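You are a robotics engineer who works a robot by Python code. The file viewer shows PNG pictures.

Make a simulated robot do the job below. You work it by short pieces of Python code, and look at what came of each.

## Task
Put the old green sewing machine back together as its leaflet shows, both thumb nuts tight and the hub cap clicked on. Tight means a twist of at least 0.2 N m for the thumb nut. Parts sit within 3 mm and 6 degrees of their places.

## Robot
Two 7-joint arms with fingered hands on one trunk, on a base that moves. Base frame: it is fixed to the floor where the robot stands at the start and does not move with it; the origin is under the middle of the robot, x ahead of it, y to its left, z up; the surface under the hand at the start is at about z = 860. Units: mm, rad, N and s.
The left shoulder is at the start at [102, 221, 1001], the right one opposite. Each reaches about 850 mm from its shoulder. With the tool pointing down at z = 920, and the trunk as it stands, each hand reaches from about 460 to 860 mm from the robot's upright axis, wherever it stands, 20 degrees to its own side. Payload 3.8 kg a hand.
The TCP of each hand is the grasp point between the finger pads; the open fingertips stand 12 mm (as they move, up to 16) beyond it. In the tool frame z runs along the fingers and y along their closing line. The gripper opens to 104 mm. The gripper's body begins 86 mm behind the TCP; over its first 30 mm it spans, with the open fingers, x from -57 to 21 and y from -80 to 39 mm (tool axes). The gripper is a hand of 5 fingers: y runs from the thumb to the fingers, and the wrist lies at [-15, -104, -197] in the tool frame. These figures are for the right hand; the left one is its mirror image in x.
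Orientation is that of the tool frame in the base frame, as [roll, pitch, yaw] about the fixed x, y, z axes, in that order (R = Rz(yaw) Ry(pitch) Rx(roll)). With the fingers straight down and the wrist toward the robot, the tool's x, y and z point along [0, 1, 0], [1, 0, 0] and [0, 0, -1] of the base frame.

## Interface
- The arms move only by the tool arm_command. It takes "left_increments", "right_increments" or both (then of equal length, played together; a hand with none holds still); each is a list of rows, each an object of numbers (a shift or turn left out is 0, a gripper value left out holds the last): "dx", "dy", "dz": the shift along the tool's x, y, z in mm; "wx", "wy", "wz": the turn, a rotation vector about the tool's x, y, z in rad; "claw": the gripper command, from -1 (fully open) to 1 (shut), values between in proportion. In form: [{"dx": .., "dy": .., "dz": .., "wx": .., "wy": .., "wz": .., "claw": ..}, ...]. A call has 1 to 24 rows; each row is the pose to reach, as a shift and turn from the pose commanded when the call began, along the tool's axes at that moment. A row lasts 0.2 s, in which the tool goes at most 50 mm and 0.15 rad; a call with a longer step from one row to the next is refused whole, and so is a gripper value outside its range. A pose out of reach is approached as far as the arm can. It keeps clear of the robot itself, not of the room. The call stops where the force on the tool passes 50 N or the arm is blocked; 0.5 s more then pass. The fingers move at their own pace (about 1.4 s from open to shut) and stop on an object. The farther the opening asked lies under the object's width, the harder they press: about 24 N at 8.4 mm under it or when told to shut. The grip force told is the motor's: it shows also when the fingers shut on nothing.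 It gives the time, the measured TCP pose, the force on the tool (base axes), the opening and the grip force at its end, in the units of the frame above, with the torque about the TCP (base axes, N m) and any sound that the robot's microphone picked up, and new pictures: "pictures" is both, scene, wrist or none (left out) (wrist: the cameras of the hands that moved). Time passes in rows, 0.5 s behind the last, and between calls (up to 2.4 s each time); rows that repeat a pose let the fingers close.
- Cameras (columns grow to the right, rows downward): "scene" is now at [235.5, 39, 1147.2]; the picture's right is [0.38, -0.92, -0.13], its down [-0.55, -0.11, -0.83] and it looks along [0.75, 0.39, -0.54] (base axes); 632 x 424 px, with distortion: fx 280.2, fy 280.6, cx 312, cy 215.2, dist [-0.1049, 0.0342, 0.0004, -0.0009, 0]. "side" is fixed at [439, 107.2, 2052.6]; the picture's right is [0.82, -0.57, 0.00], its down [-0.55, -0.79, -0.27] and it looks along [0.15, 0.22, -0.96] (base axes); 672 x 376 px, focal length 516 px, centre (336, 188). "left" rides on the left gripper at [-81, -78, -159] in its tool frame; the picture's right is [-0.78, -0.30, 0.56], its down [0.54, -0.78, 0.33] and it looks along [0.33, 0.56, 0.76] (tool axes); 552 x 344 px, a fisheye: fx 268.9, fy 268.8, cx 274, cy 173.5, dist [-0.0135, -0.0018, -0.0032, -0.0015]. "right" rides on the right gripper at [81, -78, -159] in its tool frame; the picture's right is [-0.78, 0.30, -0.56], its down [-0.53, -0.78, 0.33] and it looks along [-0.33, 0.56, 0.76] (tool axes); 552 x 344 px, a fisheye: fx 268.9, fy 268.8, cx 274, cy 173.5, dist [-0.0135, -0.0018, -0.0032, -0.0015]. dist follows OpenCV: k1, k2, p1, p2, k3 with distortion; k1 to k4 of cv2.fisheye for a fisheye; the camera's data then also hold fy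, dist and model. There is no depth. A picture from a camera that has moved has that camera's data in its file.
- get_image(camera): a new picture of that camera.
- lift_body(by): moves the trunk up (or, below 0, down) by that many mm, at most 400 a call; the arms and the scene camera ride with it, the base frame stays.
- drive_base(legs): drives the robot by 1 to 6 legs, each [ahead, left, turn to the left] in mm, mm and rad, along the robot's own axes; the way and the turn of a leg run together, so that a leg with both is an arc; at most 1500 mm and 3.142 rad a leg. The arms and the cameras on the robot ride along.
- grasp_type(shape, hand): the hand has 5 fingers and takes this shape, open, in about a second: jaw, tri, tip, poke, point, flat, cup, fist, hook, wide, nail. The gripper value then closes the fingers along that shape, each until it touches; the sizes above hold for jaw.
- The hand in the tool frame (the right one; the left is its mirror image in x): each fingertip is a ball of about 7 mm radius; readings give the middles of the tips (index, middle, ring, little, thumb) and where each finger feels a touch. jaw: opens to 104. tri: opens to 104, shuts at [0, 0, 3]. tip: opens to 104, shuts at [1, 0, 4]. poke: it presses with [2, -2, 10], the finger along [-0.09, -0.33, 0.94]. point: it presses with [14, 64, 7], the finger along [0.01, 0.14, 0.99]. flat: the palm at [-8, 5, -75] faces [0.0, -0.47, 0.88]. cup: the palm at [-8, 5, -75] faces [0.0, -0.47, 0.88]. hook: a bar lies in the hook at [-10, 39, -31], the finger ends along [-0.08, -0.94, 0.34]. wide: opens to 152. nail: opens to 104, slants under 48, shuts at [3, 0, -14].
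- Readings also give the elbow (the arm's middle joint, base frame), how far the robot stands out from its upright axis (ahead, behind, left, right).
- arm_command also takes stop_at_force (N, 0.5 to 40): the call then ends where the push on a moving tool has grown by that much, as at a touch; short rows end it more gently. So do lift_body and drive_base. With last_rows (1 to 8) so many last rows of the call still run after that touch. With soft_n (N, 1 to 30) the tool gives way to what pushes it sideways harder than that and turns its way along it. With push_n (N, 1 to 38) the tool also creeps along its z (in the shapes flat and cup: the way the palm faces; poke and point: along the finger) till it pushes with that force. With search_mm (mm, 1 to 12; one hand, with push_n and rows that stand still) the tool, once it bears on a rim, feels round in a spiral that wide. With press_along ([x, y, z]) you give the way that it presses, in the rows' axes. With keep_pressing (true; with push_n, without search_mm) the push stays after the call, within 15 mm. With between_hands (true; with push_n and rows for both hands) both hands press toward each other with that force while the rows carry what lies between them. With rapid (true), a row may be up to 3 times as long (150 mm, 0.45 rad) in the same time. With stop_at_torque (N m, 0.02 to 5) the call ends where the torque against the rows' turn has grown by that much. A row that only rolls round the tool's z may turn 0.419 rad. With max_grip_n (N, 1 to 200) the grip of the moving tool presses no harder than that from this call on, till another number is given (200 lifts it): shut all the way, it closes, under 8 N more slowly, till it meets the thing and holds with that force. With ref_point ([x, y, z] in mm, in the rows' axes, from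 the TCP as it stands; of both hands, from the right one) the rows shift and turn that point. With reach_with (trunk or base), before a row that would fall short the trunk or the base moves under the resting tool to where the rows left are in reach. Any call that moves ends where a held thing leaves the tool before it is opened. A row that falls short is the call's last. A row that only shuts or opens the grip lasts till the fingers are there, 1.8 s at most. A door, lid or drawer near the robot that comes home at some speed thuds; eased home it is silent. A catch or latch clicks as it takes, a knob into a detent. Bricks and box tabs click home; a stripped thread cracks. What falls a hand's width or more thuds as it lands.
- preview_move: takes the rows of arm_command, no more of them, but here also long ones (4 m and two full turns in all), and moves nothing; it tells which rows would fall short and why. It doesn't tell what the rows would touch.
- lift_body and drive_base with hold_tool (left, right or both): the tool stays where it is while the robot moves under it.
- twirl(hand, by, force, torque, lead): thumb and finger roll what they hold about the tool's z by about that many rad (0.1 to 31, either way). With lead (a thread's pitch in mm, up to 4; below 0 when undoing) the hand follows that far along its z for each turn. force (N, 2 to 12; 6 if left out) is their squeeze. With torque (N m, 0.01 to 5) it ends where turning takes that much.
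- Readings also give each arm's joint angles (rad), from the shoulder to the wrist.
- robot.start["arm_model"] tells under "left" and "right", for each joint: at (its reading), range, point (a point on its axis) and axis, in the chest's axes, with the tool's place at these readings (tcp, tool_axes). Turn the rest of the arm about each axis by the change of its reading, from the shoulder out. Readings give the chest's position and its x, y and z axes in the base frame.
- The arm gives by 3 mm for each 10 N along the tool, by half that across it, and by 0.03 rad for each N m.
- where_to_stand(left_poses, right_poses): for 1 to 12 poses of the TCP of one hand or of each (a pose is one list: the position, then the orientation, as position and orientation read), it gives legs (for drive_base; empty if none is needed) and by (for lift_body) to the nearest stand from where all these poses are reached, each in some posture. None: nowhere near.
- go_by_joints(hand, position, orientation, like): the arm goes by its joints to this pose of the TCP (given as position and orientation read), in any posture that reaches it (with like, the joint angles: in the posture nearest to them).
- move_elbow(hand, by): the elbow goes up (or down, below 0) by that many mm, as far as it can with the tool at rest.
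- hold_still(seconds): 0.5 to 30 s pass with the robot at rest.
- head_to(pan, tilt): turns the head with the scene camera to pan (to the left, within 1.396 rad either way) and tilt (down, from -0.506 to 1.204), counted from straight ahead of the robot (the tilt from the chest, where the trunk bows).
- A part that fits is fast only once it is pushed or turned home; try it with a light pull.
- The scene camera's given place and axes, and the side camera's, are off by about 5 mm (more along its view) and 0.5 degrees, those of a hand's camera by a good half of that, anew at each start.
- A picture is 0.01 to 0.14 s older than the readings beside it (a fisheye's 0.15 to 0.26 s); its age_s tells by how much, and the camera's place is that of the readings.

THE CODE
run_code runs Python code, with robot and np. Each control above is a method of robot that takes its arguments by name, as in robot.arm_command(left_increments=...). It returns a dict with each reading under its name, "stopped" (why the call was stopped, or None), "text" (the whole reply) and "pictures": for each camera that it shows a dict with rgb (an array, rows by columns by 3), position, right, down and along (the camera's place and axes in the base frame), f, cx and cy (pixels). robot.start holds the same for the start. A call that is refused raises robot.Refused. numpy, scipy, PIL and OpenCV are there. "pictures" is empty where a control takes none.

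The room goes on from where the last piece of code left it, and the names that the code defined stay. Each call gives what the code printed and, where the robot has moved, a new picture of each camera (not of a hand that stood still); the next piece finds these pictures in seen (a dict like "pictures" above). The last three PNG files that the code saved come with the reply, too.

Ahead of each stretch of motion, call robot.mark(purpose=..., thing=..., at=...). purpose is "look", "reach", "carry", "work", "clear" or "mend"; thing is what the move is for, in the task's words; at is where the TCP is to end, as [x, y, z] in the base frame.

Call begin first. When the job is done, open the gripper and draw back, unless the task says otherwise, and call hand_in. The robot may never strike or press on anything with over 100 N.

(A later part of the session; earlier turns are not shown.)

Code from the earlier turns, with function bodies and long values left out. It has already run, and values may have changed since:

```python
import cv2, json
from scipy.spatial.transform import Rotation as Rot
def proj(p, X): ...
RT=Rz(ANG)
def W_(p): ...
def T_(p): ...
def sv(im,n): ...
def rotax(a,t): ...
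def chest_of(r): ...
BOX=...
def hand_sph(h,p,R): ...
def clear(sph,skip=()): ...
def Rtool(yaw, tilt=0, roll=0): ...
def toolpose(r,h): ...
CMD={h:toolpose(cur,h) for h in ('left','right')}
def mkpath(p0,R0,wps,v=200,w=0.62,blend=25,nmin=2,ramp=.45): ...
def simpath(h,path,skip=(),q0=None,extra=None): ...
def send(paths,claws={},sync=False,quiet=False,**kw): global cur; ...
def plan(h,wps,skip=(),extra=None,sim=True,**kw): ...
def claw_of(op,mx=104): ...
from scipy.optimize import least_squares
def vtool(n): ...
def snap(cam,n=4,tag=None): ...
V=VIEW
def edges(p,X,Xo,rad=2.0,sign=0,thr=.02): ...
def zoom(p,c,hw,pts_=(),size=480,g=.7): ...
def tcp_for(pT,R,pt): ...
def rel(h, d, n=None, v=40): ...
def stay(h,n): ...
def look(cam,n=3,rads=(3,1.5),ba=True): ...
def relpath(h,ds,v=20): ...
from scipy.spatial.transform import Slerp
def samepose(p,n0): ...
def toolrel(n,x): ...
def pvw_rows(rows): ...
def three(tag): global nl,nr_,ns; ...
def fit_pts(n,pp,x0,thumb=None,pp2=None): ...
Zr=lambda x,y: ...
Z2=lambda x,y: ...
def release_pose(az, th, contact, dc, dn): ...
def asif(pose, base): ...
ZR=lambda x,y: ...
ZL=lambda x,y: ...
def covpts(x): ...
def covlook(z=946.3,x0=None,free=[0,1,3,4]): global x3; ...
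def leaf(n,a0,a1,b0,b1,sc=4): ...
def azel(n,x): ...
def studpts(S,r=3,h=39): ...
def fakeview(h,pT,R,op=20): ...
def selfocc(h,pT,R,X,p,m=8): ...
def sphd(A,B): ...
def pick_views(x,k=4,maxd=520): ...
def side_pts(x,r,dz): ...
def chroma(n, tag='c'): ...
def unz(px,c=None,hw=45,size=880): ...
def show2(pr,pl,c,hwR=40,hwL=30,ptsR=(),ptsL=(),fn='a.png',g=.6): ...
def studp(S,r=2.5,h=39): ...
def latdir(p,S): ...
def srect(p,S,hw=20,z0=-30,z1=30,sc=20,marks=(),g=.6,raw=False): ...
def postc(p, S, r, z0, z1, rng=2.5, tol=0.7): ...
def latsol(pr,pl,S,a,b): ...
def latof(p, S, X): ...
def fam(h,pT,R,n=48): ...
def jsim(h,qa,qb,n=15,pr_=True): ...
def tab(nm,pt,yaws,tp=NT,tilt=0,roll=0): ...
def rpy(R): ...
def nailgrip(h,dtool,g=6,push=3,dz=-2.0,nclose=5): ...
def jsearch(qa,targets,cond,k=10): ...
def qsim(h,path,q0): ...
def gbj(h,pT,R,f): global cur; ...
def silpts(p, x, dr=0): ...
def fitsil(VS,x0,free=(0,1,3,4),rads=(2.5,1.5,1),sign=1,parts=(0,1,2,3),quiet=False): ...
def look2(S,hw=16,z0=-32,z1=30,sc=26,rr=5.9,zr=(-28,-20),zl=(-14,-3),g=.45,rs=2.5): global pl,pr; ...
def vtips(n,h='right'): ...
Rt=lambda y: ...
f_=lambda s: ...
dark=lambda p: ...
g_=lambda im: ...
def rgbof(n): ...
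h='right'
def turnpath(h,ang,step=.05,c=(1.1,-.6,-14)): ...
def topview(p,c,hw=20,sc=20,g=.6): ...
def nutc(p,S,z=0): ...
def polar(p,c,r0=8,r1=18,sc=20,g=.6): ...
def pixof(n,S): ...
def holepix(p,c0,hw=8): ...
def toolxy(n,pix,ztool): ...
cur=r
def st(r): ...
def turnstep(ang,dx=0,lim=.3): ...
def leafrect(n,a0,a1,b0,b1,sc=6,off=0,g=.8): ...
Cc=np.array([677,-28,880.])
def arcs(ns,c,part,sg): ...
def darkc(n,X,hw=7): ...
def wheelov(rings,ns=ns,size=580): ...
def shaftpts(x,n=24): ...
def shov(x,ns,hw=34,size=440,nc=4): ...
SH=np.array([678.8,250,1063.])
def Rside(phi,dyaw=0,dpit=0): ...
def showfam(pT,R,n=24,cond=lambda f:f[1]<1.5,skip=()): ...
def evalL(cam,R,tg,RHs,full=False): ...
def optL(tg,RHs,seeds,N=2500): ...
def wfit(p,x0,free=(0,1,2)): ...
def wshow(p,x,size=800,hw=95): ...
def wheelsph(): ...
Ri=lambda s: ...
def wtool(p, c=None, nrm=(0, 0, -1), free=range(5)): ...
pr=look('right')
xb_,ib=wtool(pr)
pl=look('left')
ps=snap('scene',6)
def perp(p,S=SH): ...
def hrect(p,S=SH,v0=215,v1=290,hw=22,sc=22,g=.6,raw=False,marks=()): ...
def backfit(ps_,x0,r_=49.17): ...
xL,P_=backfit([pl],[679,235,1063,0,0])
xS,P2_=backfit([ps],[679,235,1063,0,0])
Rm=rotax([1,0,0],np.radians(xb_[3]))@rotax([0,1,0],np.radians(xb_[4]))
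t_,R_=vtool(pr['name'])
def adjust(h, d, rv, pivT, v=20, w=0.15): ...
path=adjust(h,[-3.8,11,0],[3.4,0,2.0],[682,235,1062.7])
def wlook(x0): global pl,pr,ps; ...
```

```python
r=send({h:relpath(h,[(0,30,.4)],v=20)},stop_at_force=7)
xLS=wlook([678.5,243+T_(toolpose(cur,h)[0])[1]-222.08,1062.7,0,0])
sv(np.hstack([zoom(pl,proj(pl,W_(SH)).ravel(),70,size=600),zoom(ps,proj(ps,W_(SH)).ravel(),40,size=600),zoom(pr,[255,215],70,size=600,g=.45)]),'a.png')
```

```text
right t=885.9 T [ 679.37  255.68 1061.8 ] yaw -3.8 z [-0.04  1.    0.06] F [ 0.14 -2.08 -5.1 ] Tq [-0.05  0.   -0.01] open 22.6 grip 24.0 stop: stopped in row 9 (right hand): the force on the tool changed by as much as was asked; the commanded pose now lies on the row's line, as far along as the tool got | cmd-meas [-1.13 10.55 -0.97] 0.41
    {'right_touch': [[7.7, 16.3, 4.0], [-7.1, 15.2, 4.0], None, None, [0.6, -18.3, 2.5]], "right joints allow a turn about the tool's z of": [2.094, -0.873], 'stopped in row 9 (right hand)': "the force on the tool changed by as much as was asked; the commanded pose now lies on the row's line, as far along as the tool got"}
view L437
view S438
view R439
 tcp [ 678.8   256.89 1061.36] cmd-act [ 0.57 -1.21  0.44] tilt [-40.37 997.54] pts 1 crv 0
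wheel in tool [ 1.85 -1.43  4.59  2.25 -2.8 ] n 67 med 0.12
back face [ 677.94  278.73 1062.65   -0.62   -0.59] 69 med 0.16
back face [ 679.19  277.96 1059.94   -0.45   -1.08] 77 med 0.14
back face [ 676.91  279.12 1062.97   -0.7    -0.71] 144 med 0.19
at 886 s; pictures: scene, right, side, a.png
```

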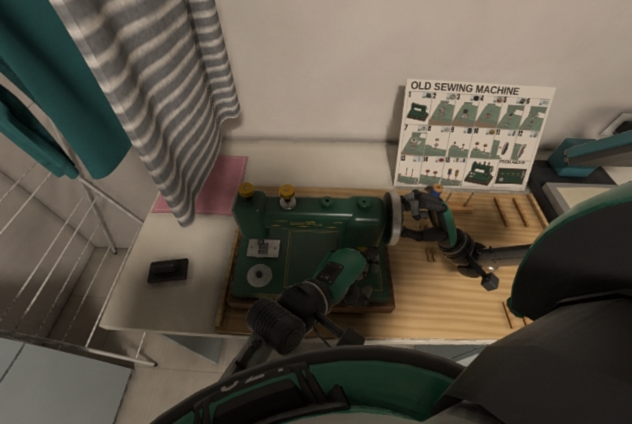

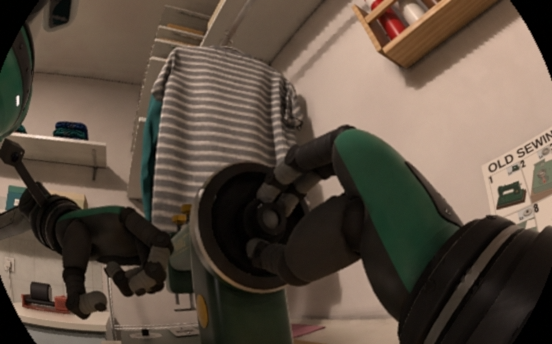

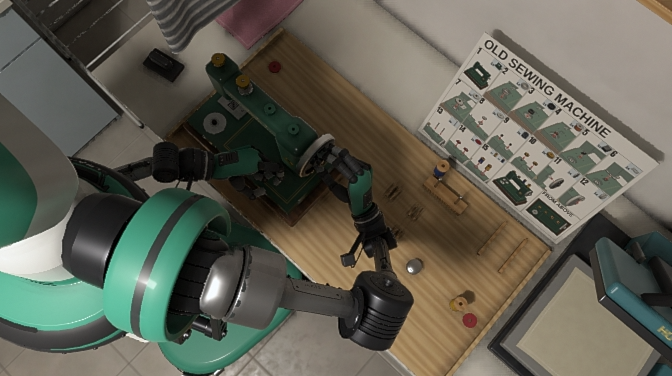

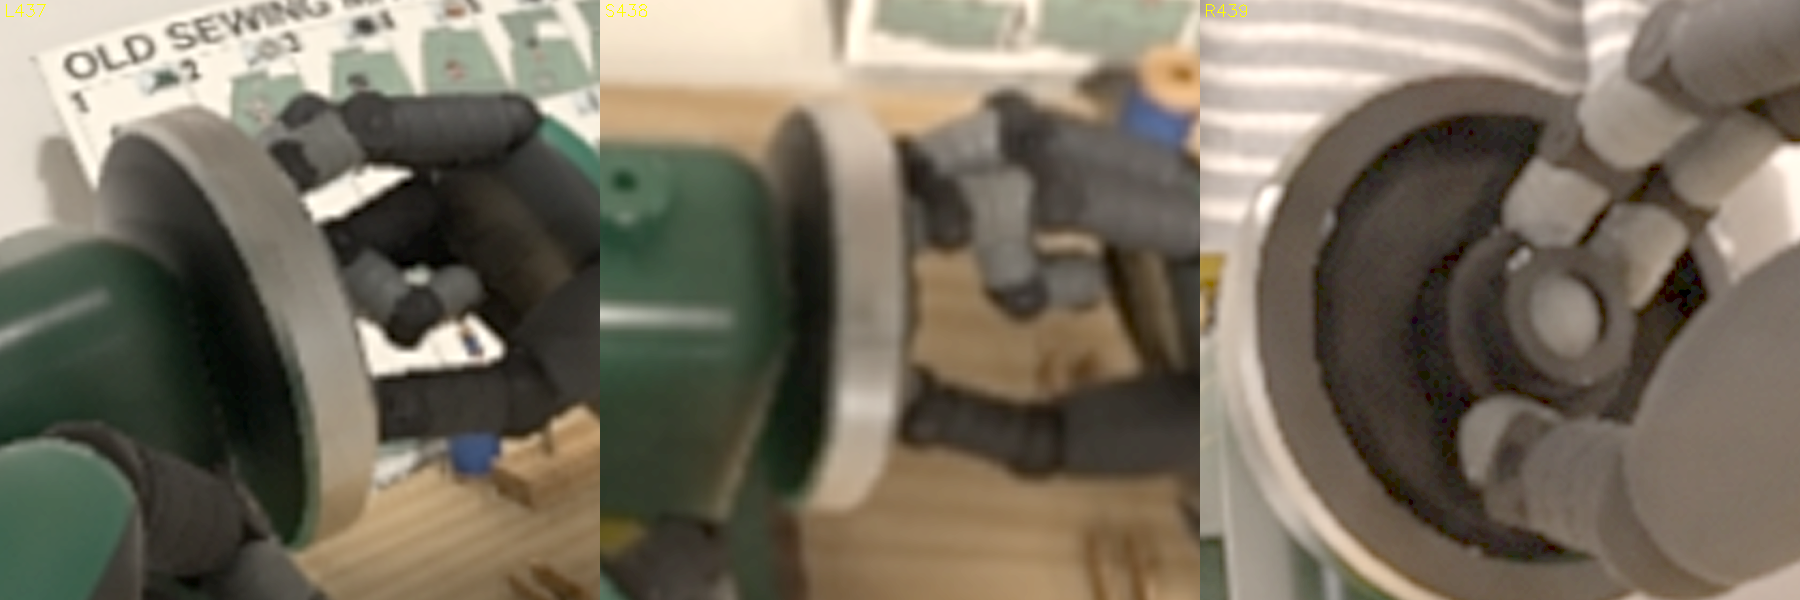

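```python
robot.mark(purpose='work',thing='handwheel',at=[float(x) for x in CMD[h][0]])
r=send({h:stay(h,5)},push_n=10,sync=True)
xLS=wlook([678.5,279,1062.7,0,0])
cv_=['L193','L187','L429','L423','S430','R354']
xc=fitsil(['L193','L187','L190'],[677,-28,873,12.5,17.5],free=(0,1,3,4),sign=0)
ims=[zoom(V[n],proj(V[n],W_(Cc)).ravel(),30*V[n]['f']/azel(n,Cc)[0],silpts(V[n],xc),size=580) for n in ['L193','L187','L429','S430','R354','R351']]
sv(np.vstack([np.hstack(ims[:3]),np.hstack(ims[3:])]),'a.png')
```

```text
right t=887.1 T [ 677.56  256.3  1060.7 ] yaw -3.7 z [-0.04  1.    0.06] F [-0.17 -7.96 -2.8 ] Tq [-0.15  0.05  0.04] open 22.9 grip 23.7 stop: None | cmd-meas [ 1.81 -0.62  1.1 ] 0.16
    {'left_mean force': [-0.09, 0.07, -0.08], 'right_mean force': [1.1, -6.76, -4.52], 'right_touch': [[7.7, 16.8, 3.9], [-6.7, 15.3, 4.6], None, None, [0.5, -19.2, 3.8]], "right joints allow a turn about the tool's z of": [2.094, -0.873]}
view L440
view S441
view R442
 tcp [ 678.57  256.7  1060.81] cmd-act [-1.01 -0.4  -0.11] tilt [-39.61 997.67] pts 1 crv 0
wheel in tool [ 1.48 -1.16  4.54  1.87 -3.06] n 69 med 0.10
back face [ 678.47  279.06 1062.99   -1.31   -1.13] 68 med 0.14
back face [ 678.4   278.57 1060.49   -0.4    -0.82] 77 med 0.16
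back face [ 677.59  279.6  1063.05   -1.13   -0.78] 138 med 0.22
[676.61 -27.57 873.    12.54  16.96] n 196 med 0.15
at 887 s; pictures: scene, side, a.png
```

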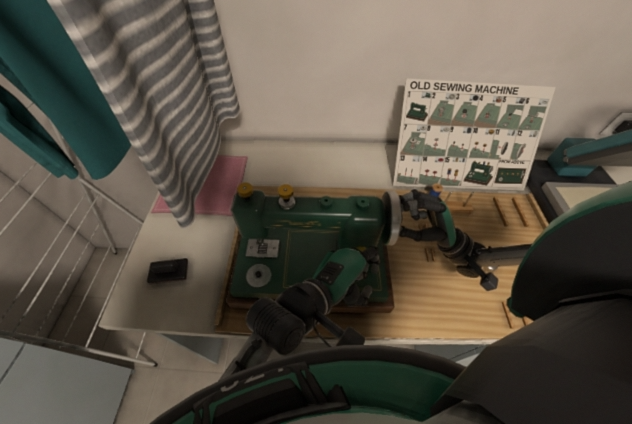

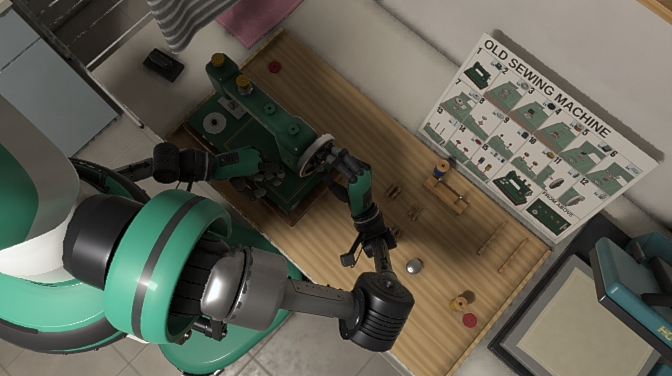

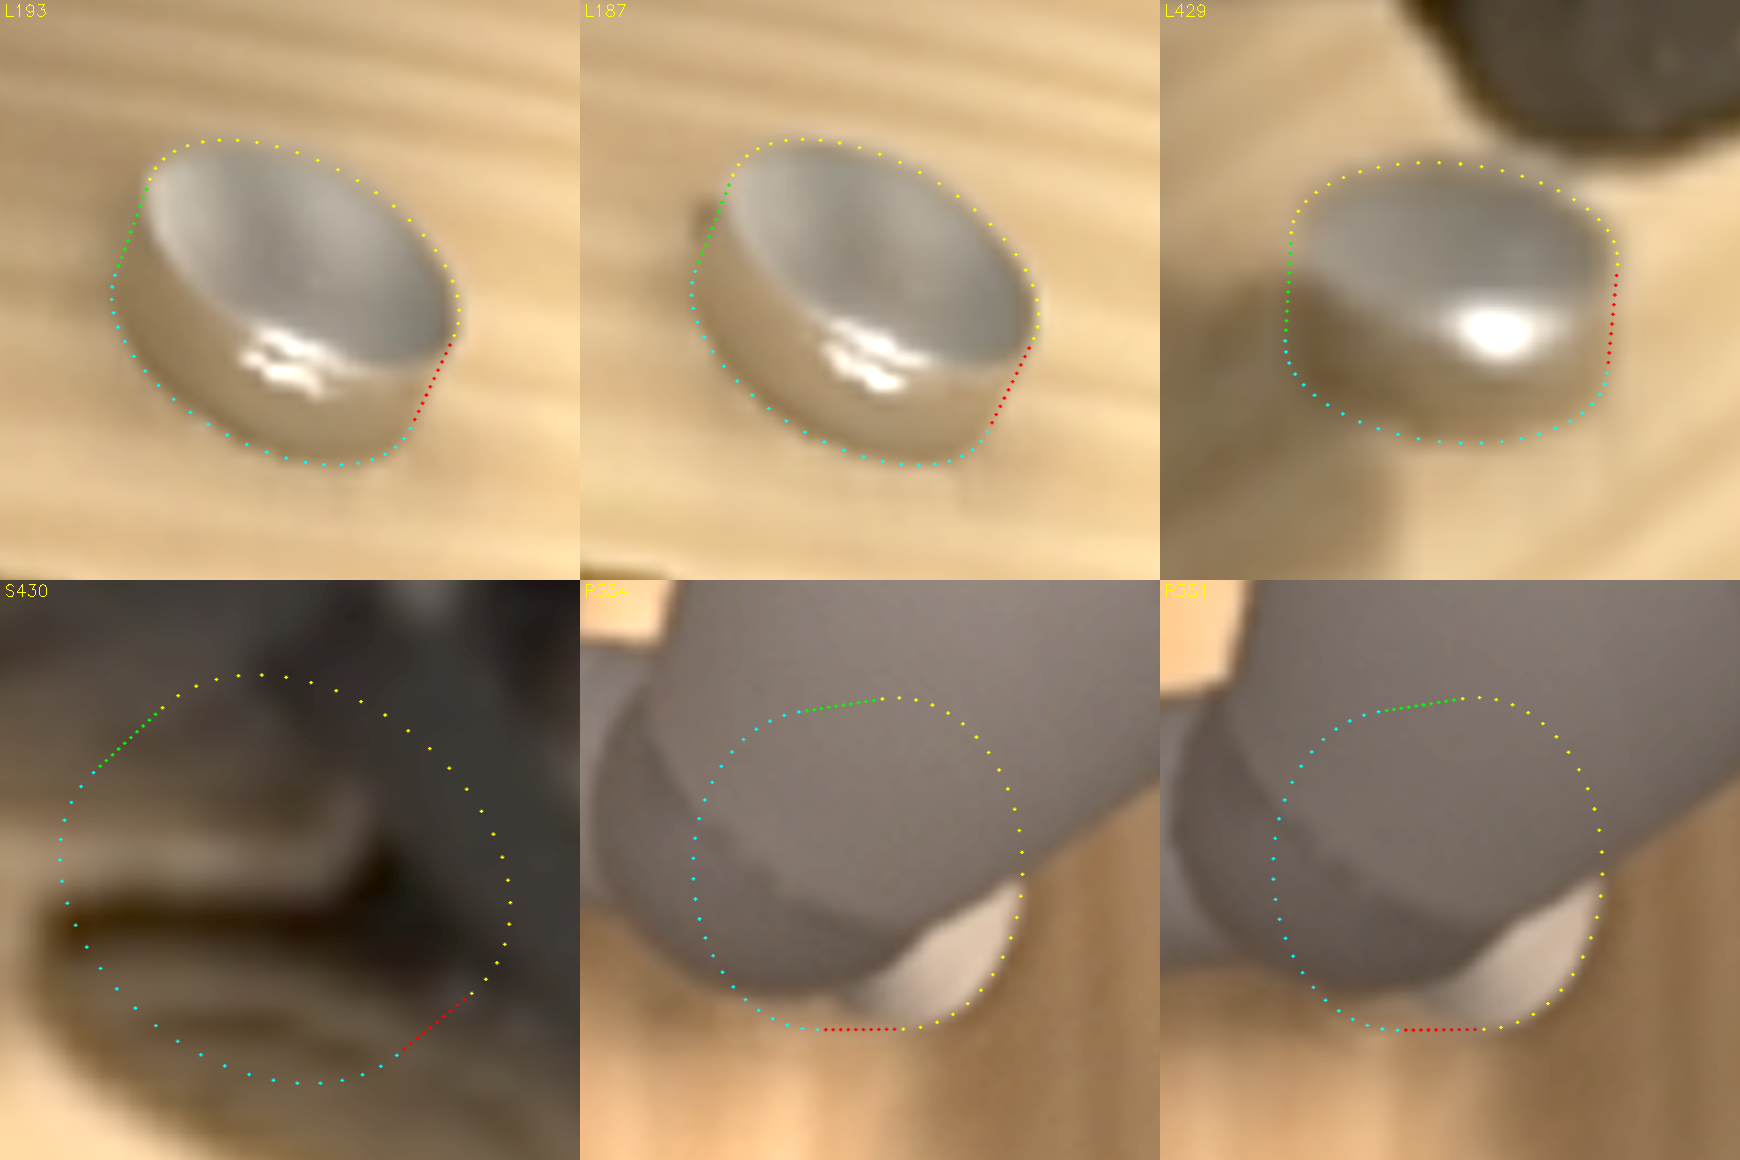

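```python
BOX['wheel']=([626,249,1010],[731,281,1115]); BOX.pop('shaft'); BOX['cap']=([659,-45,870],[694,-10,886])
CP=np.array([676.6,-27.6,881.3]); NC=np.array([.5,.5,3.8])
p0,R0_=CMD[h]; P0=T_(p0); q0=np.array(cur['right_joint angles']); ch=chest_of(cur); print(q0)
pw=P0+[0,-45,0]; qw=qsim(h,mkpath(p0,R0_,[(W_(pw),R0_)]),q0)[0][-1]; print(qw)
for y in (45,60,75,90,105):
    Rp=Rtool(y,0,0); pg=tcp_for(CP,Rp,NC); sl=Slerp([0,1],Rot.from_matrix([R0_,Rp])); Ri=lambda s:sl([s])[0].as_matrix()
    pa_=mkpath(W_(pw),R0_,[(W_([690,130,1030]),Ri(.45)),(W_(pg+[0,15,70]),Rp),(W_(pg),Rp)])
    Q,ok,mg,ca,stp=qsim(h,pa_,qw); hc=min(clear(hand_sph(h,p,R),('table','cap'))[:2] for p,R in pa_)
    print(y,Q[-1].round(2),ok,'mg %.2f'%mg,'arm',ca,'hand',hc,'q2max %.2f'%Q[:,1].max(),'step %.2f'%stp)
    res=jsearch(qw,[(pg+[0,0,45],Rp)],lambda f:f[1]<1.2 and f[5]>0)
    for a in res[:4]: print('      ',a)
```

```text
[ 0.27  1.15 -1.34  1.33  0.75  1.72  0.87]
[ 0.24  1.18 -1.34  1.25  0.76  1.82  0.93]
45 [ 0.15  1.69 -1.42  1.52  0.66  0.51  0.6 ] True mg 0.20 arm 66.5 hand (58.3, 'wheel') q2max 1.91 step 0.12
       (125, [np.float64(676.6), np.float64(-28.307106781186548), np.float64(930.0999999999999)], np.float64(45.0), array([-0.92,  0.69,  0.76,  1.65, -1.48,  0.96,  1.94]), np.float64(916.0), (-24.5, 'wheel'), (63.6, 'cap'), 15)
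       (125, [np.float64(676.6), np.float64(-28.307106781186548), np.float64(930.0999999999999)], np.float64(45.0), array([-0.81,  0.59,  0.8 ,  1.65, -1.61,  1.09,  1.94]), np.float64(922.0), (-27.5, 'wheel'), (63.6, 'cap'), 12)
       (125, [np.float64(676.6), np.float64(-28.307106781186548), np.float64(930.0999999999999)], np.float64(45.0), array([-0.69,  0.5 ,  0.85,  1.65, -1.73,  1.21,  1.93]), np.float64(927.0), (-27.7, 'wheel'), (63.6, 'cap'), 17)
       (128, [np.float64(676.6), np.float64(-28.307106781186548), np.float64(930.0999999999999)], np.float64(45.0), array([-0.57,  0.41,  0.91,  1.65, -1.85,  1.32,  1.9 ]), np.float64(930.0), (-32.0, 'wheel'), (63.6, 'cap'), 8)
60 [ 0.16  1.65 -1.37  1.41  0.3   0.64  0.73] True mg 0.20 arm 66.2 hand (58.3, 'wheel') q2max 1.86 step 0.11
       (103, [np.float64(676.7830127018923), np.float64(-28.283012701892222), np.float64(930.0999999999999)], np.float64(60.0), array([-0.74,  0.67,  0.77,  1.54, -1.54,  1.24,  1.7 ]), np.float64(926.0), (-24.6, 'wheel'), (63.6, 'cap'), 31)
       (104, [np.float64(676.7830127018923), np.float64(-28.283012701892222), np.float64(930.0999999999999)], np.float64(60.0), array([-0.63,  0.58,  0.83,  1.54, -1.67,  1.36,  1.69]), np.float64(929.0), (-24.9, 'wheel'), (63.6, 'cap'), 32)
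       (105, [np.float64(676.7830127018923), np.float64(-28.283012701892222), np.float64(930.0999999999999)], np.float64(60.0), array([-0.86,  0.76,  0.73,  1.54, -1.4 ,  1.13,  1.69]), np.float64(922.0), (-15.4, 'wheel'), (63.6, 'cap'), 36)
       (107, [np.float64(676.7830127018923), np.float64(-28.283012701892222), np.float64(930.0999999999999)], np.float64(60.0), array([-0.52,  0.5 ,  0.89,  1.54, -1.8 ,  1.47,  1.67]), np.float64(930.0), (-27.9, 'wheel'), (63.6, 'cap'), 27)
75 [ 0.22  1.6  -1.36  1.3   0.    0.8   0.77] True mg 0.20 arm 65.9 hand (58.4, 'wheel') q2max 1.81 step 0.10
       (86, [np.float64(676.9535533905932), np.float64(-28.212372435695794), np.float64(930.0999999999999)], np.float64(75.0), array([-0.66,  0.74,  0.72,  1.44, -1.52,  1.4 ,  1.48]), np.float64(928.0), (-10.3, 'wheel'), (63.6, 'cap'), 49)
       (87, [np.float64(676.9535533905932), np.float64(-28.212372435695794), np.float64(930.0999999999999)], np.float64(75.0), array([-0.56,  0.66,  0.78,  1.44, -1.66,  1.51,  1.48]), np.float64(930.0), (-17.8, 'wheel'), (63.6, 'cap'), 46)
       (90, [np.float64(676.9535533905932), np.float64(-28.212372435695794), np.float64(930.0999999999999)], np.float64(75.0), array([-0.45,  0.57,  0.84,  1.44, -1.8 ,  1.62,  1.46]), np.float64(930.0), (-24.9, 'wheel'), (63.6, 'cap'), 43)
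       (90, [np.float64(676.9535533905932), np.float64(-28.212372435695794), np.float64(930.0999999999999)], np.float64(75.0), array([-0.77,  0.84,  0.67,  1.44, -1.38,  1.29,  1.47]), np.float64(926.0), (-0.9, 'wheel'), (63.6, 'cap'), 54)
90 [ 0.31  1.54 -1.37  1.2  -0.25  0.95  0.75] True mg 0.19 arm 65.5 hand (58.4, 'wheel') q2max 1.74 step 0.11
       (74, [np.float64(677.1), np.float64(-28.1), np.float64(930.0999999999999)], np.float64(90.0), array([-0.47,  0.72,  0.71,  1.34, -1.69,  1.66,  1.27]), np.float64(930.0), (-3.9, 'wheel'), (63.6, 'cap'), 59)
       (75, [np.float64(677.1), np.float64(-28.1), np.float64(930.0999999999999)], np.float64(90.0), array([-0.57,  0.81,  0.65,  1.34, -1.55,  1.55,  1.28]), np.float64(930.0), (4.2, 'wheel'), (63.6, 'cap'), 62)
       (78, [np.float64(677.1), np.float64(-28.1), np.float64(930.0999999999999)], np.float64(90.0), array([-0.37,  0.63,  0.78,  1.34, -1.83,  1.76,  1.25]), np.float64(930.0), (-13.0, 'wheel'), (63.6, 'cap'), 55)
       (80, [np.float64(677.1), np.float64(-28.1), np.float64(930.0999999999999)], np.float64(90.0), array([-0.67,  0.9 ,  0.59,  1.34, -1.41,  1.45,  1.27]), np.float64(928.0), (13.0, 'wheel'), (63.6, 'cap'), 68)
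105 [ 0.41  1.48 -1.39  1.12 -0.46  1.1   0.68] True mg 0.19 arm 65.0 hand (58.2, 'wheel') q2max 1.68 step 0.11
       (67, [np.float64(677.2123724356958), np.float64(-27.953553390593274), np.float64(930.0999999999999)], np.float64(105.0), array([-0.37,  0.76,  0.64,  1.27, -1.76,  1.79,  1.07]), np.float64(930.0), (5.6, 'wheel'), (63.6, 'cap'), 68)
       (71, [np.float64(677.2123724356958), np.float64(-27.953553390593274), np.float64(930.0999999999999)], np.float64(105.0), array([-0.46,  0.85,  0.56,  1.27, -1.61,  1.69,  1.08]), np.float64(930.0), (14.1, 'wheel'), (63.6, 'cap'), 71)
       (74, [np.float64(677.2123724356958), np.float64(-27.953553390593274), np.float64(930.0999999999999)], np.float64(105.0), array([-0.55,  0.94,  0.5 ,  1.27, -1.47,  1.59,  1.07]), np.float64(929.0), (22.0, 'wheel'), (63.6, 'cap'), 78)
       (76, [np.float64(677.2123724356958), np.float64(-27.953553390593274), np.float64(930.0999999999999)], np.float64(105.0), array([-0.73,  1.14,  0.39,  1.27, -1.18,  1.41,  1.03]), np.float64(928.0), (27.8, 'cap'), (63.6, 'cap'), 95)
at 887 s; pictures: none, as the robot has not moved
```

```python
Rp=Rtool(90,0,0); pg=tcp_for(CP,Rp,NC)
pw=P0+[0,-75,0]; pth=mkpath(p0,R0_,[(W_(pw),R0_)],v=120); simpath(h,pth,skip=('wheel',))
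Q,ok,mg,ca,stp=qsim(h,pth,q0); qw=Q[-1]; print(qw,ok,mg,ca)
res=jsearch(qw,[(pg+[0,0,45],Rp)],lambda f:f[1]<1.2 and f[5]>0)
for a in res[:8]: print('      ',a[0],a[3:])
f=res[3][3]; jsim(h,qw,f)
# way back with the cap
Rs=Rside(-55); pe=tcp_for([678.8,249.5-12,1063],Rs,[.5,.5,12.2]); sl=Slerp([0,1],Rot.from_matrix([Rp,Rs])); Ri=lambda s:sl([s])[0].as_matrix()
pb_=mkpath(W_(pg),Rp,[(W_(pg+[0,0,40]),Rp),(W_([680,90,1000]),Ri(.5)),(W_(pe+[0,-30,0]),Rs),(W_(pe),Rs),(W_(pe+[0,22,0]),Rs)])
Q,ok,mg,ca,stp=qsim(h,pb_,f); print(Q[-1],ok,mg,ca,Q[:,1].max(),stp); simpath(h,pb_,skip=('cap',),q0=f)
```

```text
sim right rows 6 ik True hand (21.7, 'cap', 0, 5) arm (61.3, 'cap', 11, 4) jmargin 0.11 elbow [ 510.  -27. 1249.] q [ 0.22  1.19 -1.35  1.17  0.78  1.89  0.97]
[ 0.22  1.19 -1.35  1.17  0.78  1.89  0.97] True 0.11267421389971743 61.3
       87 (array([-0.57,  0.81,  0.65,  1.34, -1.55,  1.55,  1.28]), np.float64(929.0), (20.6, 'wheel'), (60.8, 'cap'), 74)
       87 (array([-0.47,  0.72,  0.71,  1.34, -1.69,  1.66,  1.27]), np.float64(930.0), (12.3, 'wheel'), (60.8, 'cap'), 69)
       89 (array([-0.37,  0.63,  0.78,  1.34, -1.83,  1.76,  1.25]), np.float64(930.0), (2.8, 'wheel'), (61.1, 'cap'), 67)
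       90 (array([-0.89,  1.09,  0.52,  1.34, -1.11,  1.26,  1.2 ]), np.float64(926.0), (21.7, 'cap'), (61.4, 'cap'), 104)
       90 (array([-0.67,  0.9 ,  0.59,  1.34, -1.41,  1.45,  1.27]), np.float64(928.0), (21.7, 'cap'), (61.1, 'cap'), 81)
       92 (array([-0.77,  1.  ,  0.55,  1.34, -1.26,  1.35,  1.24]), np.float64(927.0), (21.7, 'cap'), (61.4, 'cap'), 91)
       566 (array([1.2 , 0.41, 2.1 , 1.34, 1.88, 1.79, 0.05]), np.float64(930.0), (21.7, 'cap'), (61.4, 'cap'), 143)
       597 (array([1.3 , 0.47, 2.19, 1.34, 1.74, 1.69, 0.03]), np.float64(930.0), (21.7, 'cap'), (61.4, 'cap'), 143)
    (array([ 678.,  181., 1061.]), (21.7, 'cap'), (61.4, 'cap'), 143)
    (array([ 665.,  192., 1054.]), (23.9, 'cap'), (62.7, 'cap'), 132)
    (array([ 653.,  200., 1046.]), (27.8, 'cap'), (65.5, 'cap'), 125)
    (array([ 643.,  205., 1037.]), (33.1, 'cap'), (69.7, 'cap'), 122)
    (array([ 634.,  206., 1026.]), (39.7, 'cap'), (75.4, 'cap'), 112)
    (array([ 628.,  204., 1014.]), (47.8, 'cap'), (82.6, 'cap'), 106)
    (array([ 623.,  197., 1000.]), (54.0, 'wheel'), (91.4, 'cap'), 104)
    (array([621., 186., 986.]), (59.2, 'wheel'), (101.7, 'cap'), 108)
    (array([622., 171., 971.]), (68.7, 'wheel'), (111.3, 'yspool'), 119)
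    (array([626., 150., 957.]), (75.3, 'table'), (114.8, 'yspool'), 136)
    (array([632., 124., 944.]), (68.0, 'table'), (121.4, 'yspool'), 158)
    (array([640.,  93., 934.]), (63.3, 'table'), (131.7, 'yspool'), 186)
    (array([651.,  56., 927.]), (55.6, 'cap'), (146.0, 'yspool'), 218)
    (array([663.,  15., 925.]), (52.2, 'cap'), (160.8, 'lid'), 255)
    (array([676., -30., 930.]), (63.3, 'cap'), (140.7, 'lid'), 293)
[-0.47  0.51  0.19  1.44 -0.25  1.4   1.6 ] True 0.2988286709160609 77.6 1.1160403439088906 0.13010054929276416
 sim right rows 18 ik True hand (19.7, 'wheel', 24, 17) arm (77.6, 'table', 11, 17) jmargin 0.30 elbow [ 351.   31. 1141.] q [-0.47  0.51  0.19  1.44 -0.25  1.4   1.6 ]
at 887 s; pictures: none, as the robot has not moved
```

```python
robot.mark(purpose='clear',thing='handwheel',at=[float(x) for x in W_(pw)])
r=send({h:rel(h,[0,-1.5,0],n=1)*2},{h:claw_of(36)})
path=plan(h,[(P0+[0,-35,0],R0_),(P0+[0,-75,8],R0_)],skip=('wheel',),v=110)
r=send({h:path},{h:[claw_of(36)]*3+[claw_of(42)]})
pl=snap('left',4); samepose(pl,'L429'); backfit([pl],[678.5,279,1062.7,0,0])
f=res[5][3]; o=jsim(h,np.array(cur['right_joint angles']),f,pr_=False); print(min(a[1] for a in o),min(a[2] for a in o),min(a[3] for a in o))
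if min(a[1] for a in o)[0]>12:
    robot.mark(purpose='reach',thing='hub cap',at=[float(x) for x in W_(pg)])
    r=gbj(h,pg+[0,0,40],Rp,f)
    pr=look('right')
    xc2=fitsil([pr['name']],xc,free=(0,1),sign=0); xc3=fitsil([pr['name']],xc2,free=(0,1,2),sign=0)
    sv(zoom(pr,proj(pr,W_(Cc)).ravel(),40,silpts(pr,xc2),size=800),'a.png')
```

```text
right t=888.0 T [ 678.15  257.09 1062.2 ] yaw -3.8 z [-0.04  1.    0.06] F [ 0.9  -6.87 -0.2 ] Tq [-0.13 -0.05  0.1 ] open 33.3 grip 0.1 stop: None | cmd-meas [-0.59 -2.29 -1.5 ] 0.06
    {'right_touch': [None, [-13.5, 18.8, 11.0], None, None, [1.2, -25.9, 8.5]], "right joints allow a turn about the tool's z of": [2.094, -0.873]}
 sim right rows 6 ik True hand (28.0, 'cap', 0, 3) arm (65.9, 'cap', 11, 2) jmargin 0.12 elbow [ 510.  -31. 1256.] q [ 0.22  1.22 -1.34  1.21  0.78  1.88  0.97]
 preview: every row is in reach
right t=889.5 T [ 677.96  188.11 1068.2 ] yaw -4.0 z [-0.04  1.    0.06] F [-0.85 -0.12 -1.2 ] Tq [ 0.   -0.03 -0.03] open 40.3 grip 0.0 stop: None | cmd-meas [-0.4  -6.82  0.5 ] 0.18
    {"right joints allow a turn about the tool's z of": [2.094, -0.349]}
view L443
back face [ 679.09  277.36 1061.88   -1.6    -0.71] 73 med 0.16
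(28.2, 'cap') (67.5, 'cap') 91
right t=892.9 T [676.87 -29.15 923.7 ] yaw 90.0 z [-0.  0. -1.] F [-0.16 -0.68 -0.5 ] Tq [-0.01 -0.03  0.01] open 40.0 grip 0.0 stop: None | cmd-meas [0.23 1.05 1.4 ] 0.18
[-0.747, 0.997, 0.52, 1.312, -1.258, 1.353, 1.22]
view R444
 tcp [677.03 -28.31 924.73] cmd-act [0.07 0.21 0.37] tilt [-0.81  1.47] pts 1 crv 0
[675.8  -27.7  873.    12.54  16.96] n 64 med 0.21
[675.51 -28.02 873.83  12.54  16.96] n 64 med 0.17
at 893 s; pictures: scene, right, side, a.png
```

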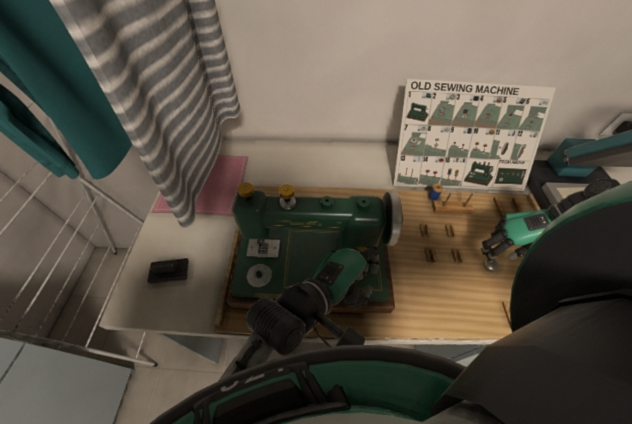

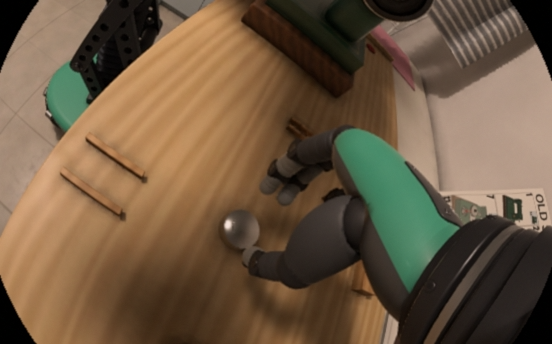

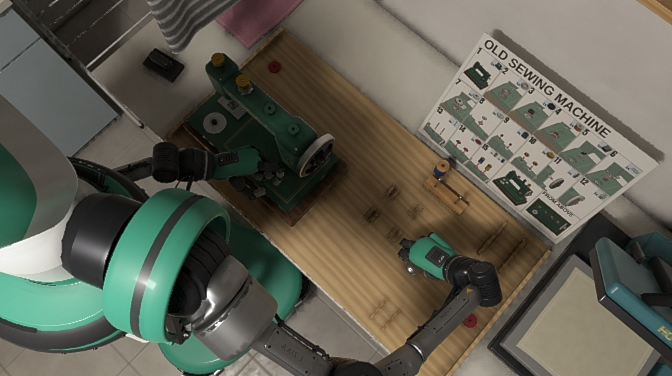

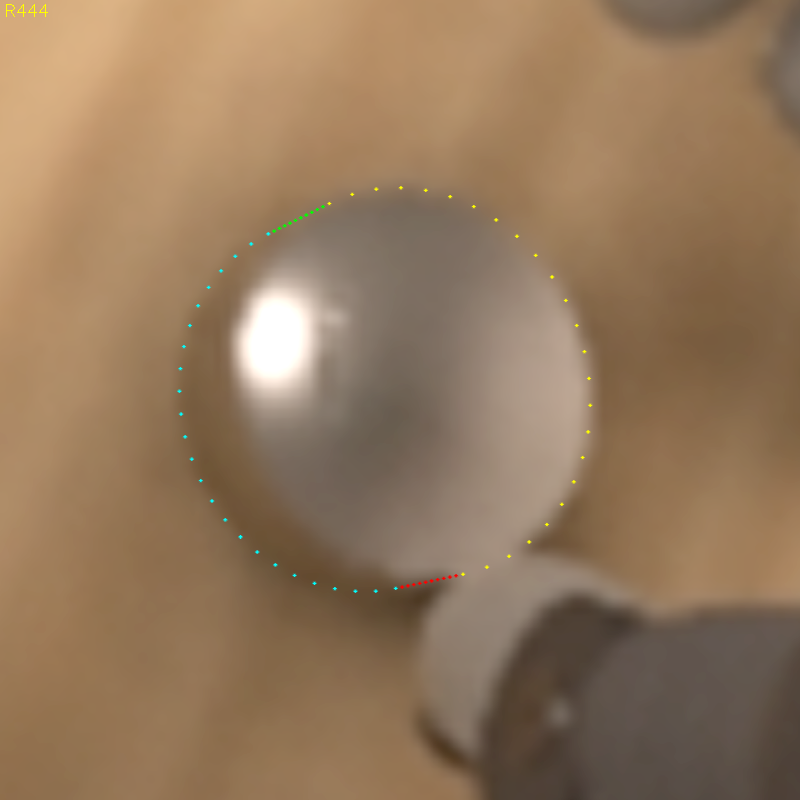

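```python
t_,R_=vtool(pr['name']); off=T_(CMD[h][0]-t_)
pg=tcp_for([675.7,-27.8,881.6],Rp,NC)+off; print(pg)
r=send({h:plan(h,[(pg+[0,0,7],Rp)],skip=('cap',),v=60)})
r=send({h:rel(h,[0,0,-8],n=4)},stop_at_force=2.5)
pr=look('right',ba=False); xc2=fitsil([pr['name']],xc2,free=(0,1),sign=0); print(toolrel(pr['name'],np.r_[xc2[:2],873,0,0])[0]); xc3=fitsil([pr['name']],xc2,free=(0,1,2),sign=0)
sv(zoom(pr,proj(pr,W_(Cc)).ravel(),50,silpts(pr,xc2),size=800),'a.png')
```

```text
[676.27 -28.09 885.77]
 sim right rows 5 ik True hand (38.8, 'table', 24, 4) arm (146.8, 'lid', 11, 0) jmargin 0.41 elbow [ 410.  -53. 1241.] q [-0.64  0.98  0.39  1.21 -1.27  1.32  1.16]
 preview: every row is in reach
right t=894.2 T [676.51 -28.96 893.9 ] yaw 90.1 z [-0. -0. -1.] F [-0.37  0.19  0.3 ] Tq [0.01 0.01 0.02] open 40.0 grip 0.1 stop: None | cmd-meas [-0.24  0.88 -1.13] 0.12
    {"right joints allow a turn about the tool's z of": [1.222, -3.665]}
right t=895.4 T [676.75 -29.23 883.3 ] yaw 90.1 z [-0. -0. -1.] F [ 0.36 -1.11 -0.3 ] Tq [-0.03 -0.04 -0.03] open 40.0 grip 0.1 stop: None | cmd-meas [-0.49  1.14  1.47] 0.12
    {"right joints allow a turn about the tool's z of": [1.222, -3.665]}
view R445
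 tcp [676.62 -28.03 884.28] cmd-act [-0.36 -0.06  0.49] tilt [-0.33 -2.09] pts 1 crv 0
[676.1  -28.18 873.    12.54  16.96] n 63 med 0.23
[ 0.52 -0.13 11.28]
[675.14 -28.91 874.85  12.54  16.96] n 64 med 0.19
at 895 s; pictures: scene, right, side, a.png
```

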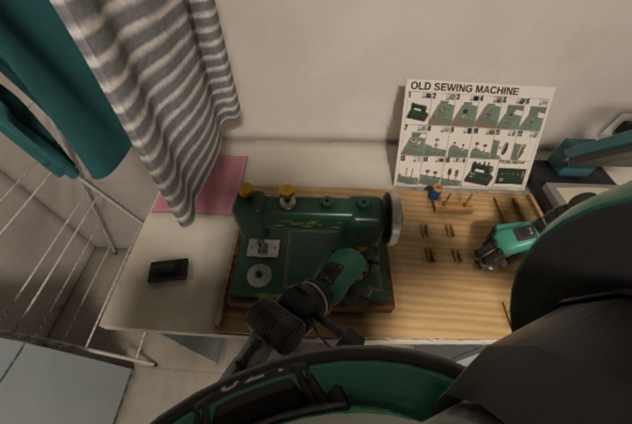

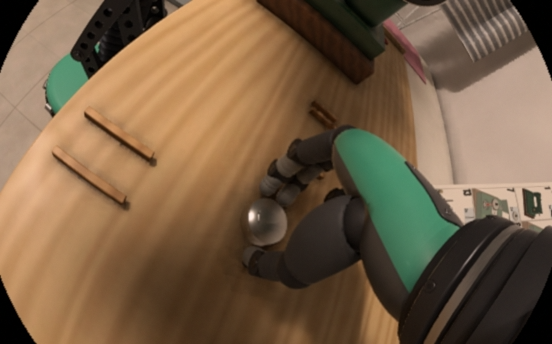

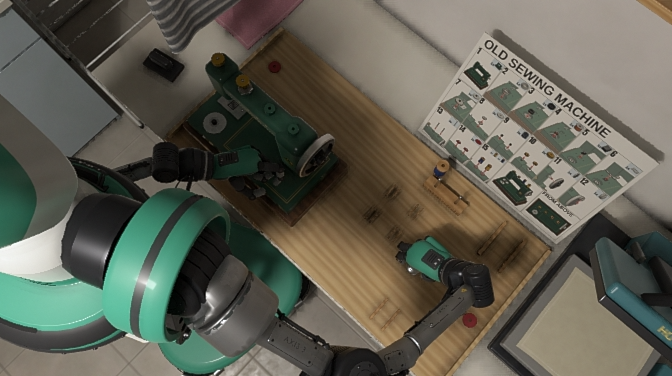

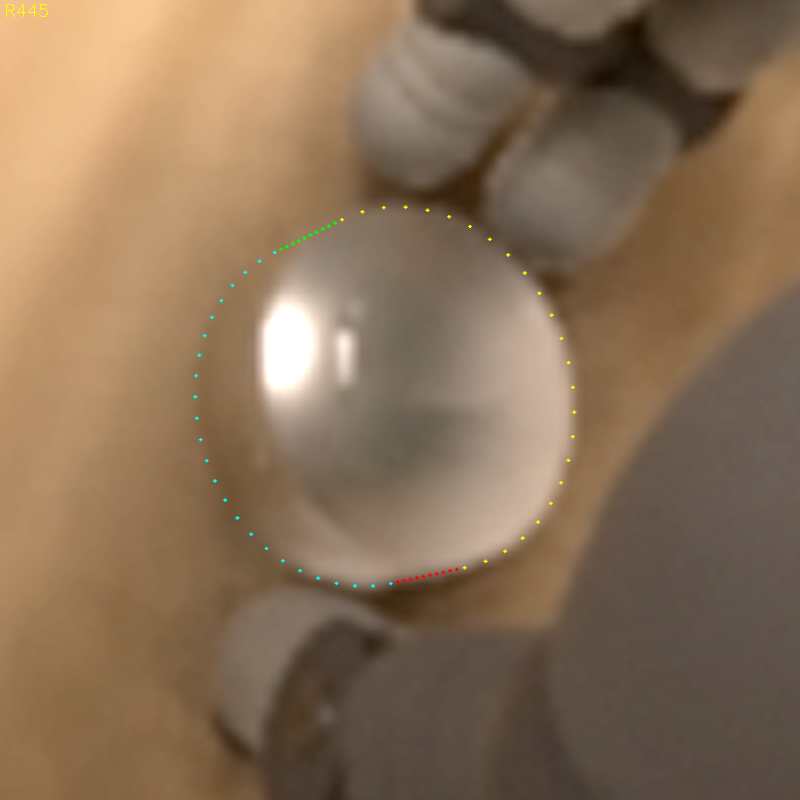

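```python
r=send({h:stay(h,1)},{h:1.0},max_grip_n=14); print(r['right_fingertips'])
pr0=look('right',ba=False); x0=fitsil([pr0['name']],xc2,free=(0,1),sign=0); ct=toolrel(pr0['name'],np.r_[x0[:2],873,0,0])[0]; print(ct)
nt=sum(1 for t in r.get('right_touch',[]) if t is not None)
if nt==3:
    robot.mark(purpose='carry',thing='hub cap',at=[float(x) for x in W_([678.8,247,1063])])
    r=send({h:rel(h,[0,0,32],n=4)}); print(r['right_fingertips'])
pr=look('right',ba=False)
c_=proj(pr0,W_([x0[0],x0[1],880])).ravel()
sv(np.hstack([zoom(pr0,c_,45,silpts(pr0,x0),size=800),zoom(pr,c_,45,size=800)]),'a.png')
```

```text
right t=896.5 T [676.81 -29.44 883.4 ] yaw 90.1 z [-0. -0. -1.] F [ 0.31  0.44 -0.2 ] Tq [ 0.02 -0.01  0.  ] open 22.3 grip 13.8 stop: None | cmd-meas [-0.54  1.36  1.37] 0.22
    {'left_mean force': [-0.02, -0.1, -0.12], 'right_mean force': [-0.05, 0.11, 0.12], 'right_touch': [[7.2, 15.6, 2.6], [-5.7, 15.9, 5.3], None, None, [-0.4, -15.8, 3.6]], "right joints allow a turn about the tool's z of": [1.222, -3.665]}
[[9.3, 19.7, 3.6], [-9.1, 19.2, 4.2], [-25.0, -6.9, -57.9], [-35.5, -7.5, -62.9], [-0.3, -19.8, 3.3]]
view R446
 tcp [676.64 -28.17 884.25] cmd-act [-0.38  0.09  0.52] tilt [-0.22 -3.07] pts 1 crv 0
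[675.95 -29.3  873.    12.54  16.96] n 52 med 0.26
[ 0.69 -1.09 11.26]
right t=897.8 T [675.24 -30.01 916.1 ] yaw 90.1 z [-0. -0. -1.] F [ 0.82  0.43 -0.1 ] Tq [-0.   -0.01  0.  ] open 22.3 grip 14.0 stop: None | cmd-meas [1.02 1.92 0.67] 0.22
    {'right_touch': [[7.3, 15.5, 3.2], [-6.2, 16.7, 7.4], None, None, [-1.1, -15.8, 2.2]], "right joints allow a turn about the tool's z of": [1.92, -3.665]}
[[8.2, 18.5, 4.2], [-9.1, 19.2, 4.2], [-25.3, -5.1, -65.3], [-35.3, -5.9, -70.3], [-1.6, -17.8, 3.0]]
view R447
 tcp [675.37 -28.87 916.39] cmd-act [0.89 0.78 0.39] tilt [-1.38 -3.08] pts 1 crv 0
at 898 s; pictures: scene, right, side, a.png
```

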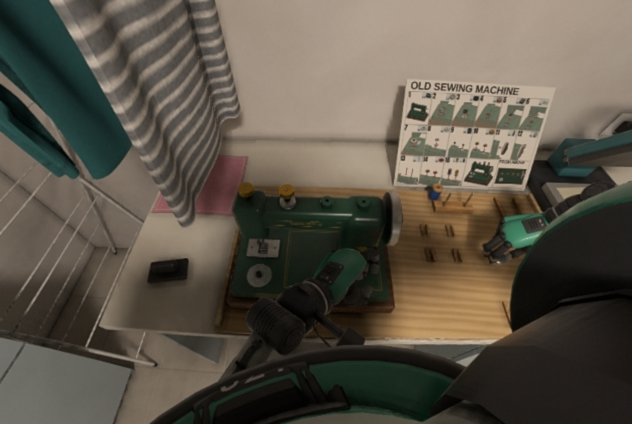

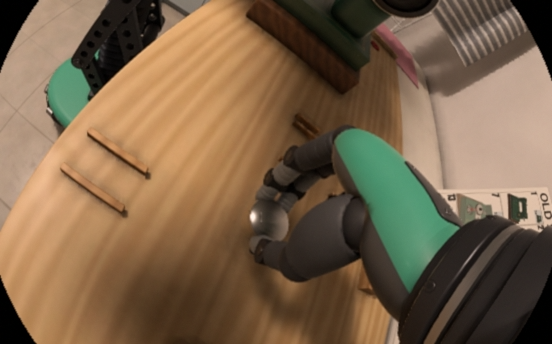

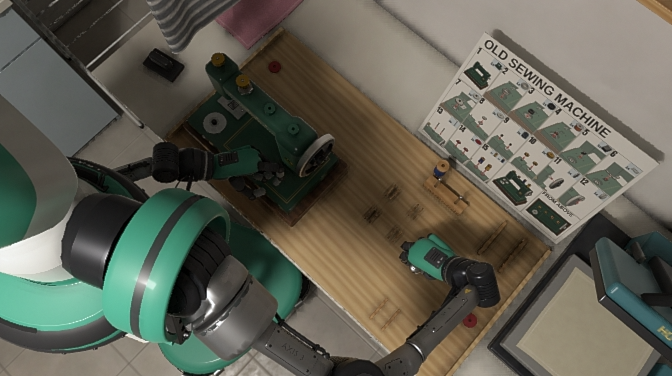

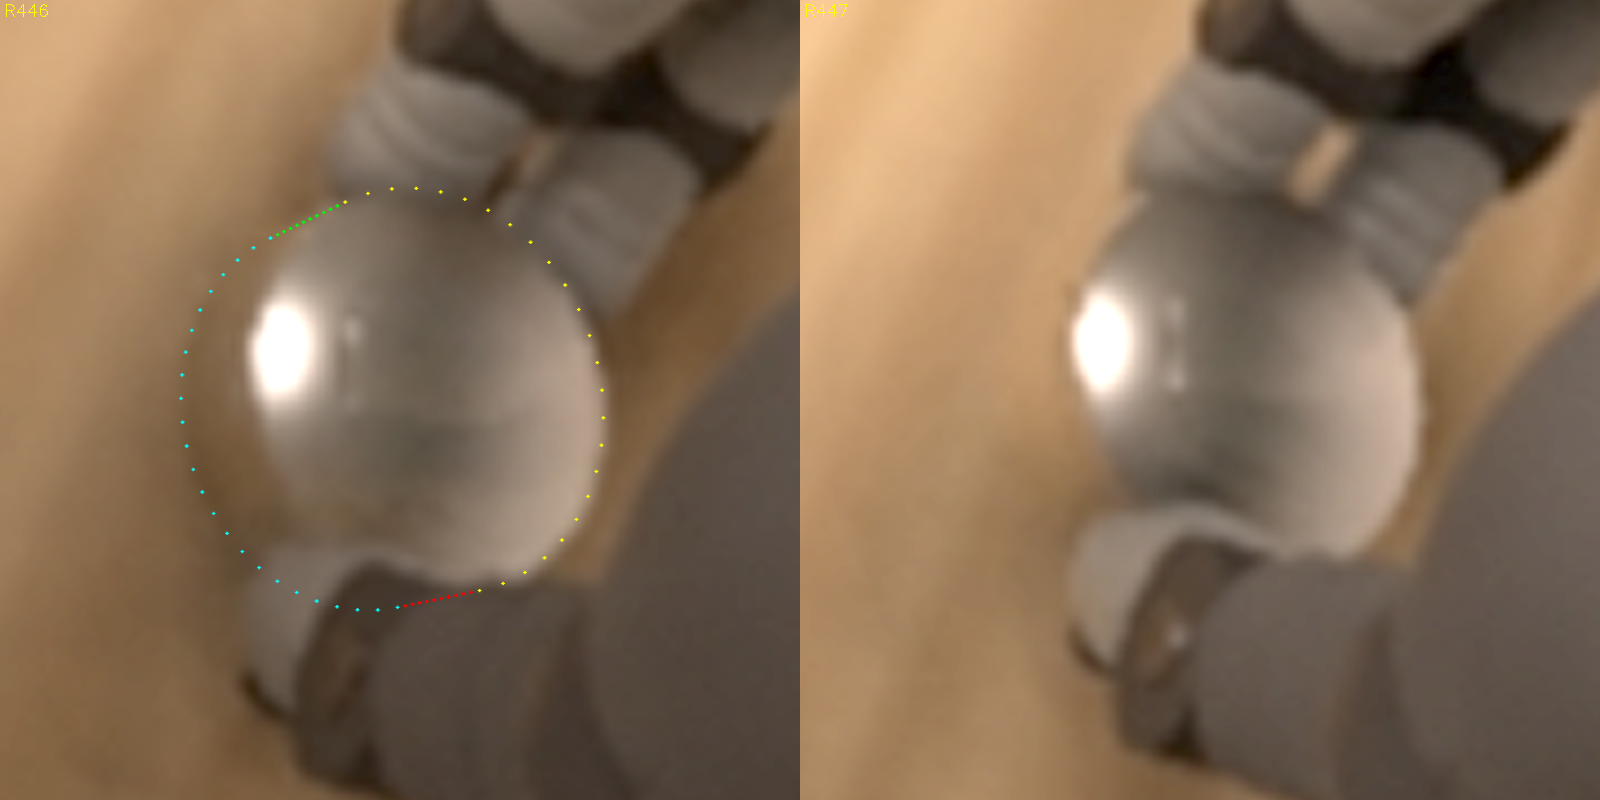

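```python
CT=np.array([-.3,-.3,11.2])
Rs=Rside(-55); pe=tcp_for([678.6,249.5-20,1062.5],Rs,CT); p0,R0_=CMD[h]; sl=Slerp([0,1],Rot.from_matrix([R0_,Rs])); Ri=lambda s:sl([s])[0].as_matrix()
path=plan(h,[([678,15,965],Ri(.2)),([679,100,1020],Ri(.62)),(pe+[0,-30,-2],Rs),(pe,Rs)],skip=('cap',),v=170,w=.55)
Q,ok,mg,ca,stp=qsim(h,path,cur['right_joint angles']); print(Q[-1],ok,mg,ca,Q[:,1].max())
r=send({h:path}); print(r['right_fingertips'])
BOX.pop('cap')
pr=look('right',ba=False); pl=snap('left',5); samepose(pl,'L429'); ps=snap('scene',8)
t_,R_=vtool(pr['name']); xw_,iw=wtool(pr,c=R_.T@(W_([678.6,261.5,1062.5])-t_))
backfit([pl],[678.5,278,1062.7,0,0]); backfit([ps],[678.5,278,1062.7,0,0])
sv(np.hstack([iw,zoom(pl,proj(pl,W_(SH+[0,-20,0])).ravel(),45,size=800)]),'b.png')
sv(np.vstack([hrect(pl,v0=200,v1=270,marks=(-17.45,-.45,16.55),hw=22,sc=18),hrect(ps,v0=200,v1=270,marks=(-18.3,-1.3,15.7),hw=22,sc=18)]),'a.png')
```

```text
sim right rows 19 ik True hand (48.7, 'wheel', 24, 18) arm (76.7, 'table', 11, 17) jmargin 0.30 elbow [ 345.   54. 1129.] q [-0.44  0.41  0.36  1.38 -0.39  1.51  1.74]
 preview: every row is in reach
[-0.44  0.41  0.36  1.39 -0.39  1.5   1.74] True 0.3167229971162575 76.6 0.9994085913319479
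right t=902.1 T [ 677.14  217.01 1061.  ] yaw 0.4 z [-0.  1. -0.] F [ 0.35 -0.28 -0.6 ] Tq [0.04 0.02 0.  ] open 22.3 grip 14.0 stop: None | cmd-meas [1.38 1.29 1.92] 0.3
    {'right_touch': [[6.9, 14.8, 3.3], [-6.4, 14.7, 7.6], None, None, [0.0, -17.2, 2.5]], "right joints allow a turn about the tool's z of": [1.396, -0.873]}
[[8.3, 17.6, 3.5], [-10.0, 17.8, 4.2], [-25.1, -5.2, -66.1], [-35.8, -5.5, -71.7], [-0.4, -19.7, 3.1]]
view R448
 tcp [ 677.33  217.95 1062.15] cmd-act [1.2  0.35 0.76] tilt [ -3.07 999.99] pts 3 crv 0
view L449
view S450
wheel in tool [-0.15 -1.95 44.61 -0.05  0.33] n 72 med 0.11
back face [ 678.54  277.86 1061.65   -0.94   -0.55] 73 med 0.14
back face [ 678.88  278.58 1059.31   -0.72   -0.64] 77 med 0.19
at 902 s; pictures: scene, right, side, b.png, a.png
```

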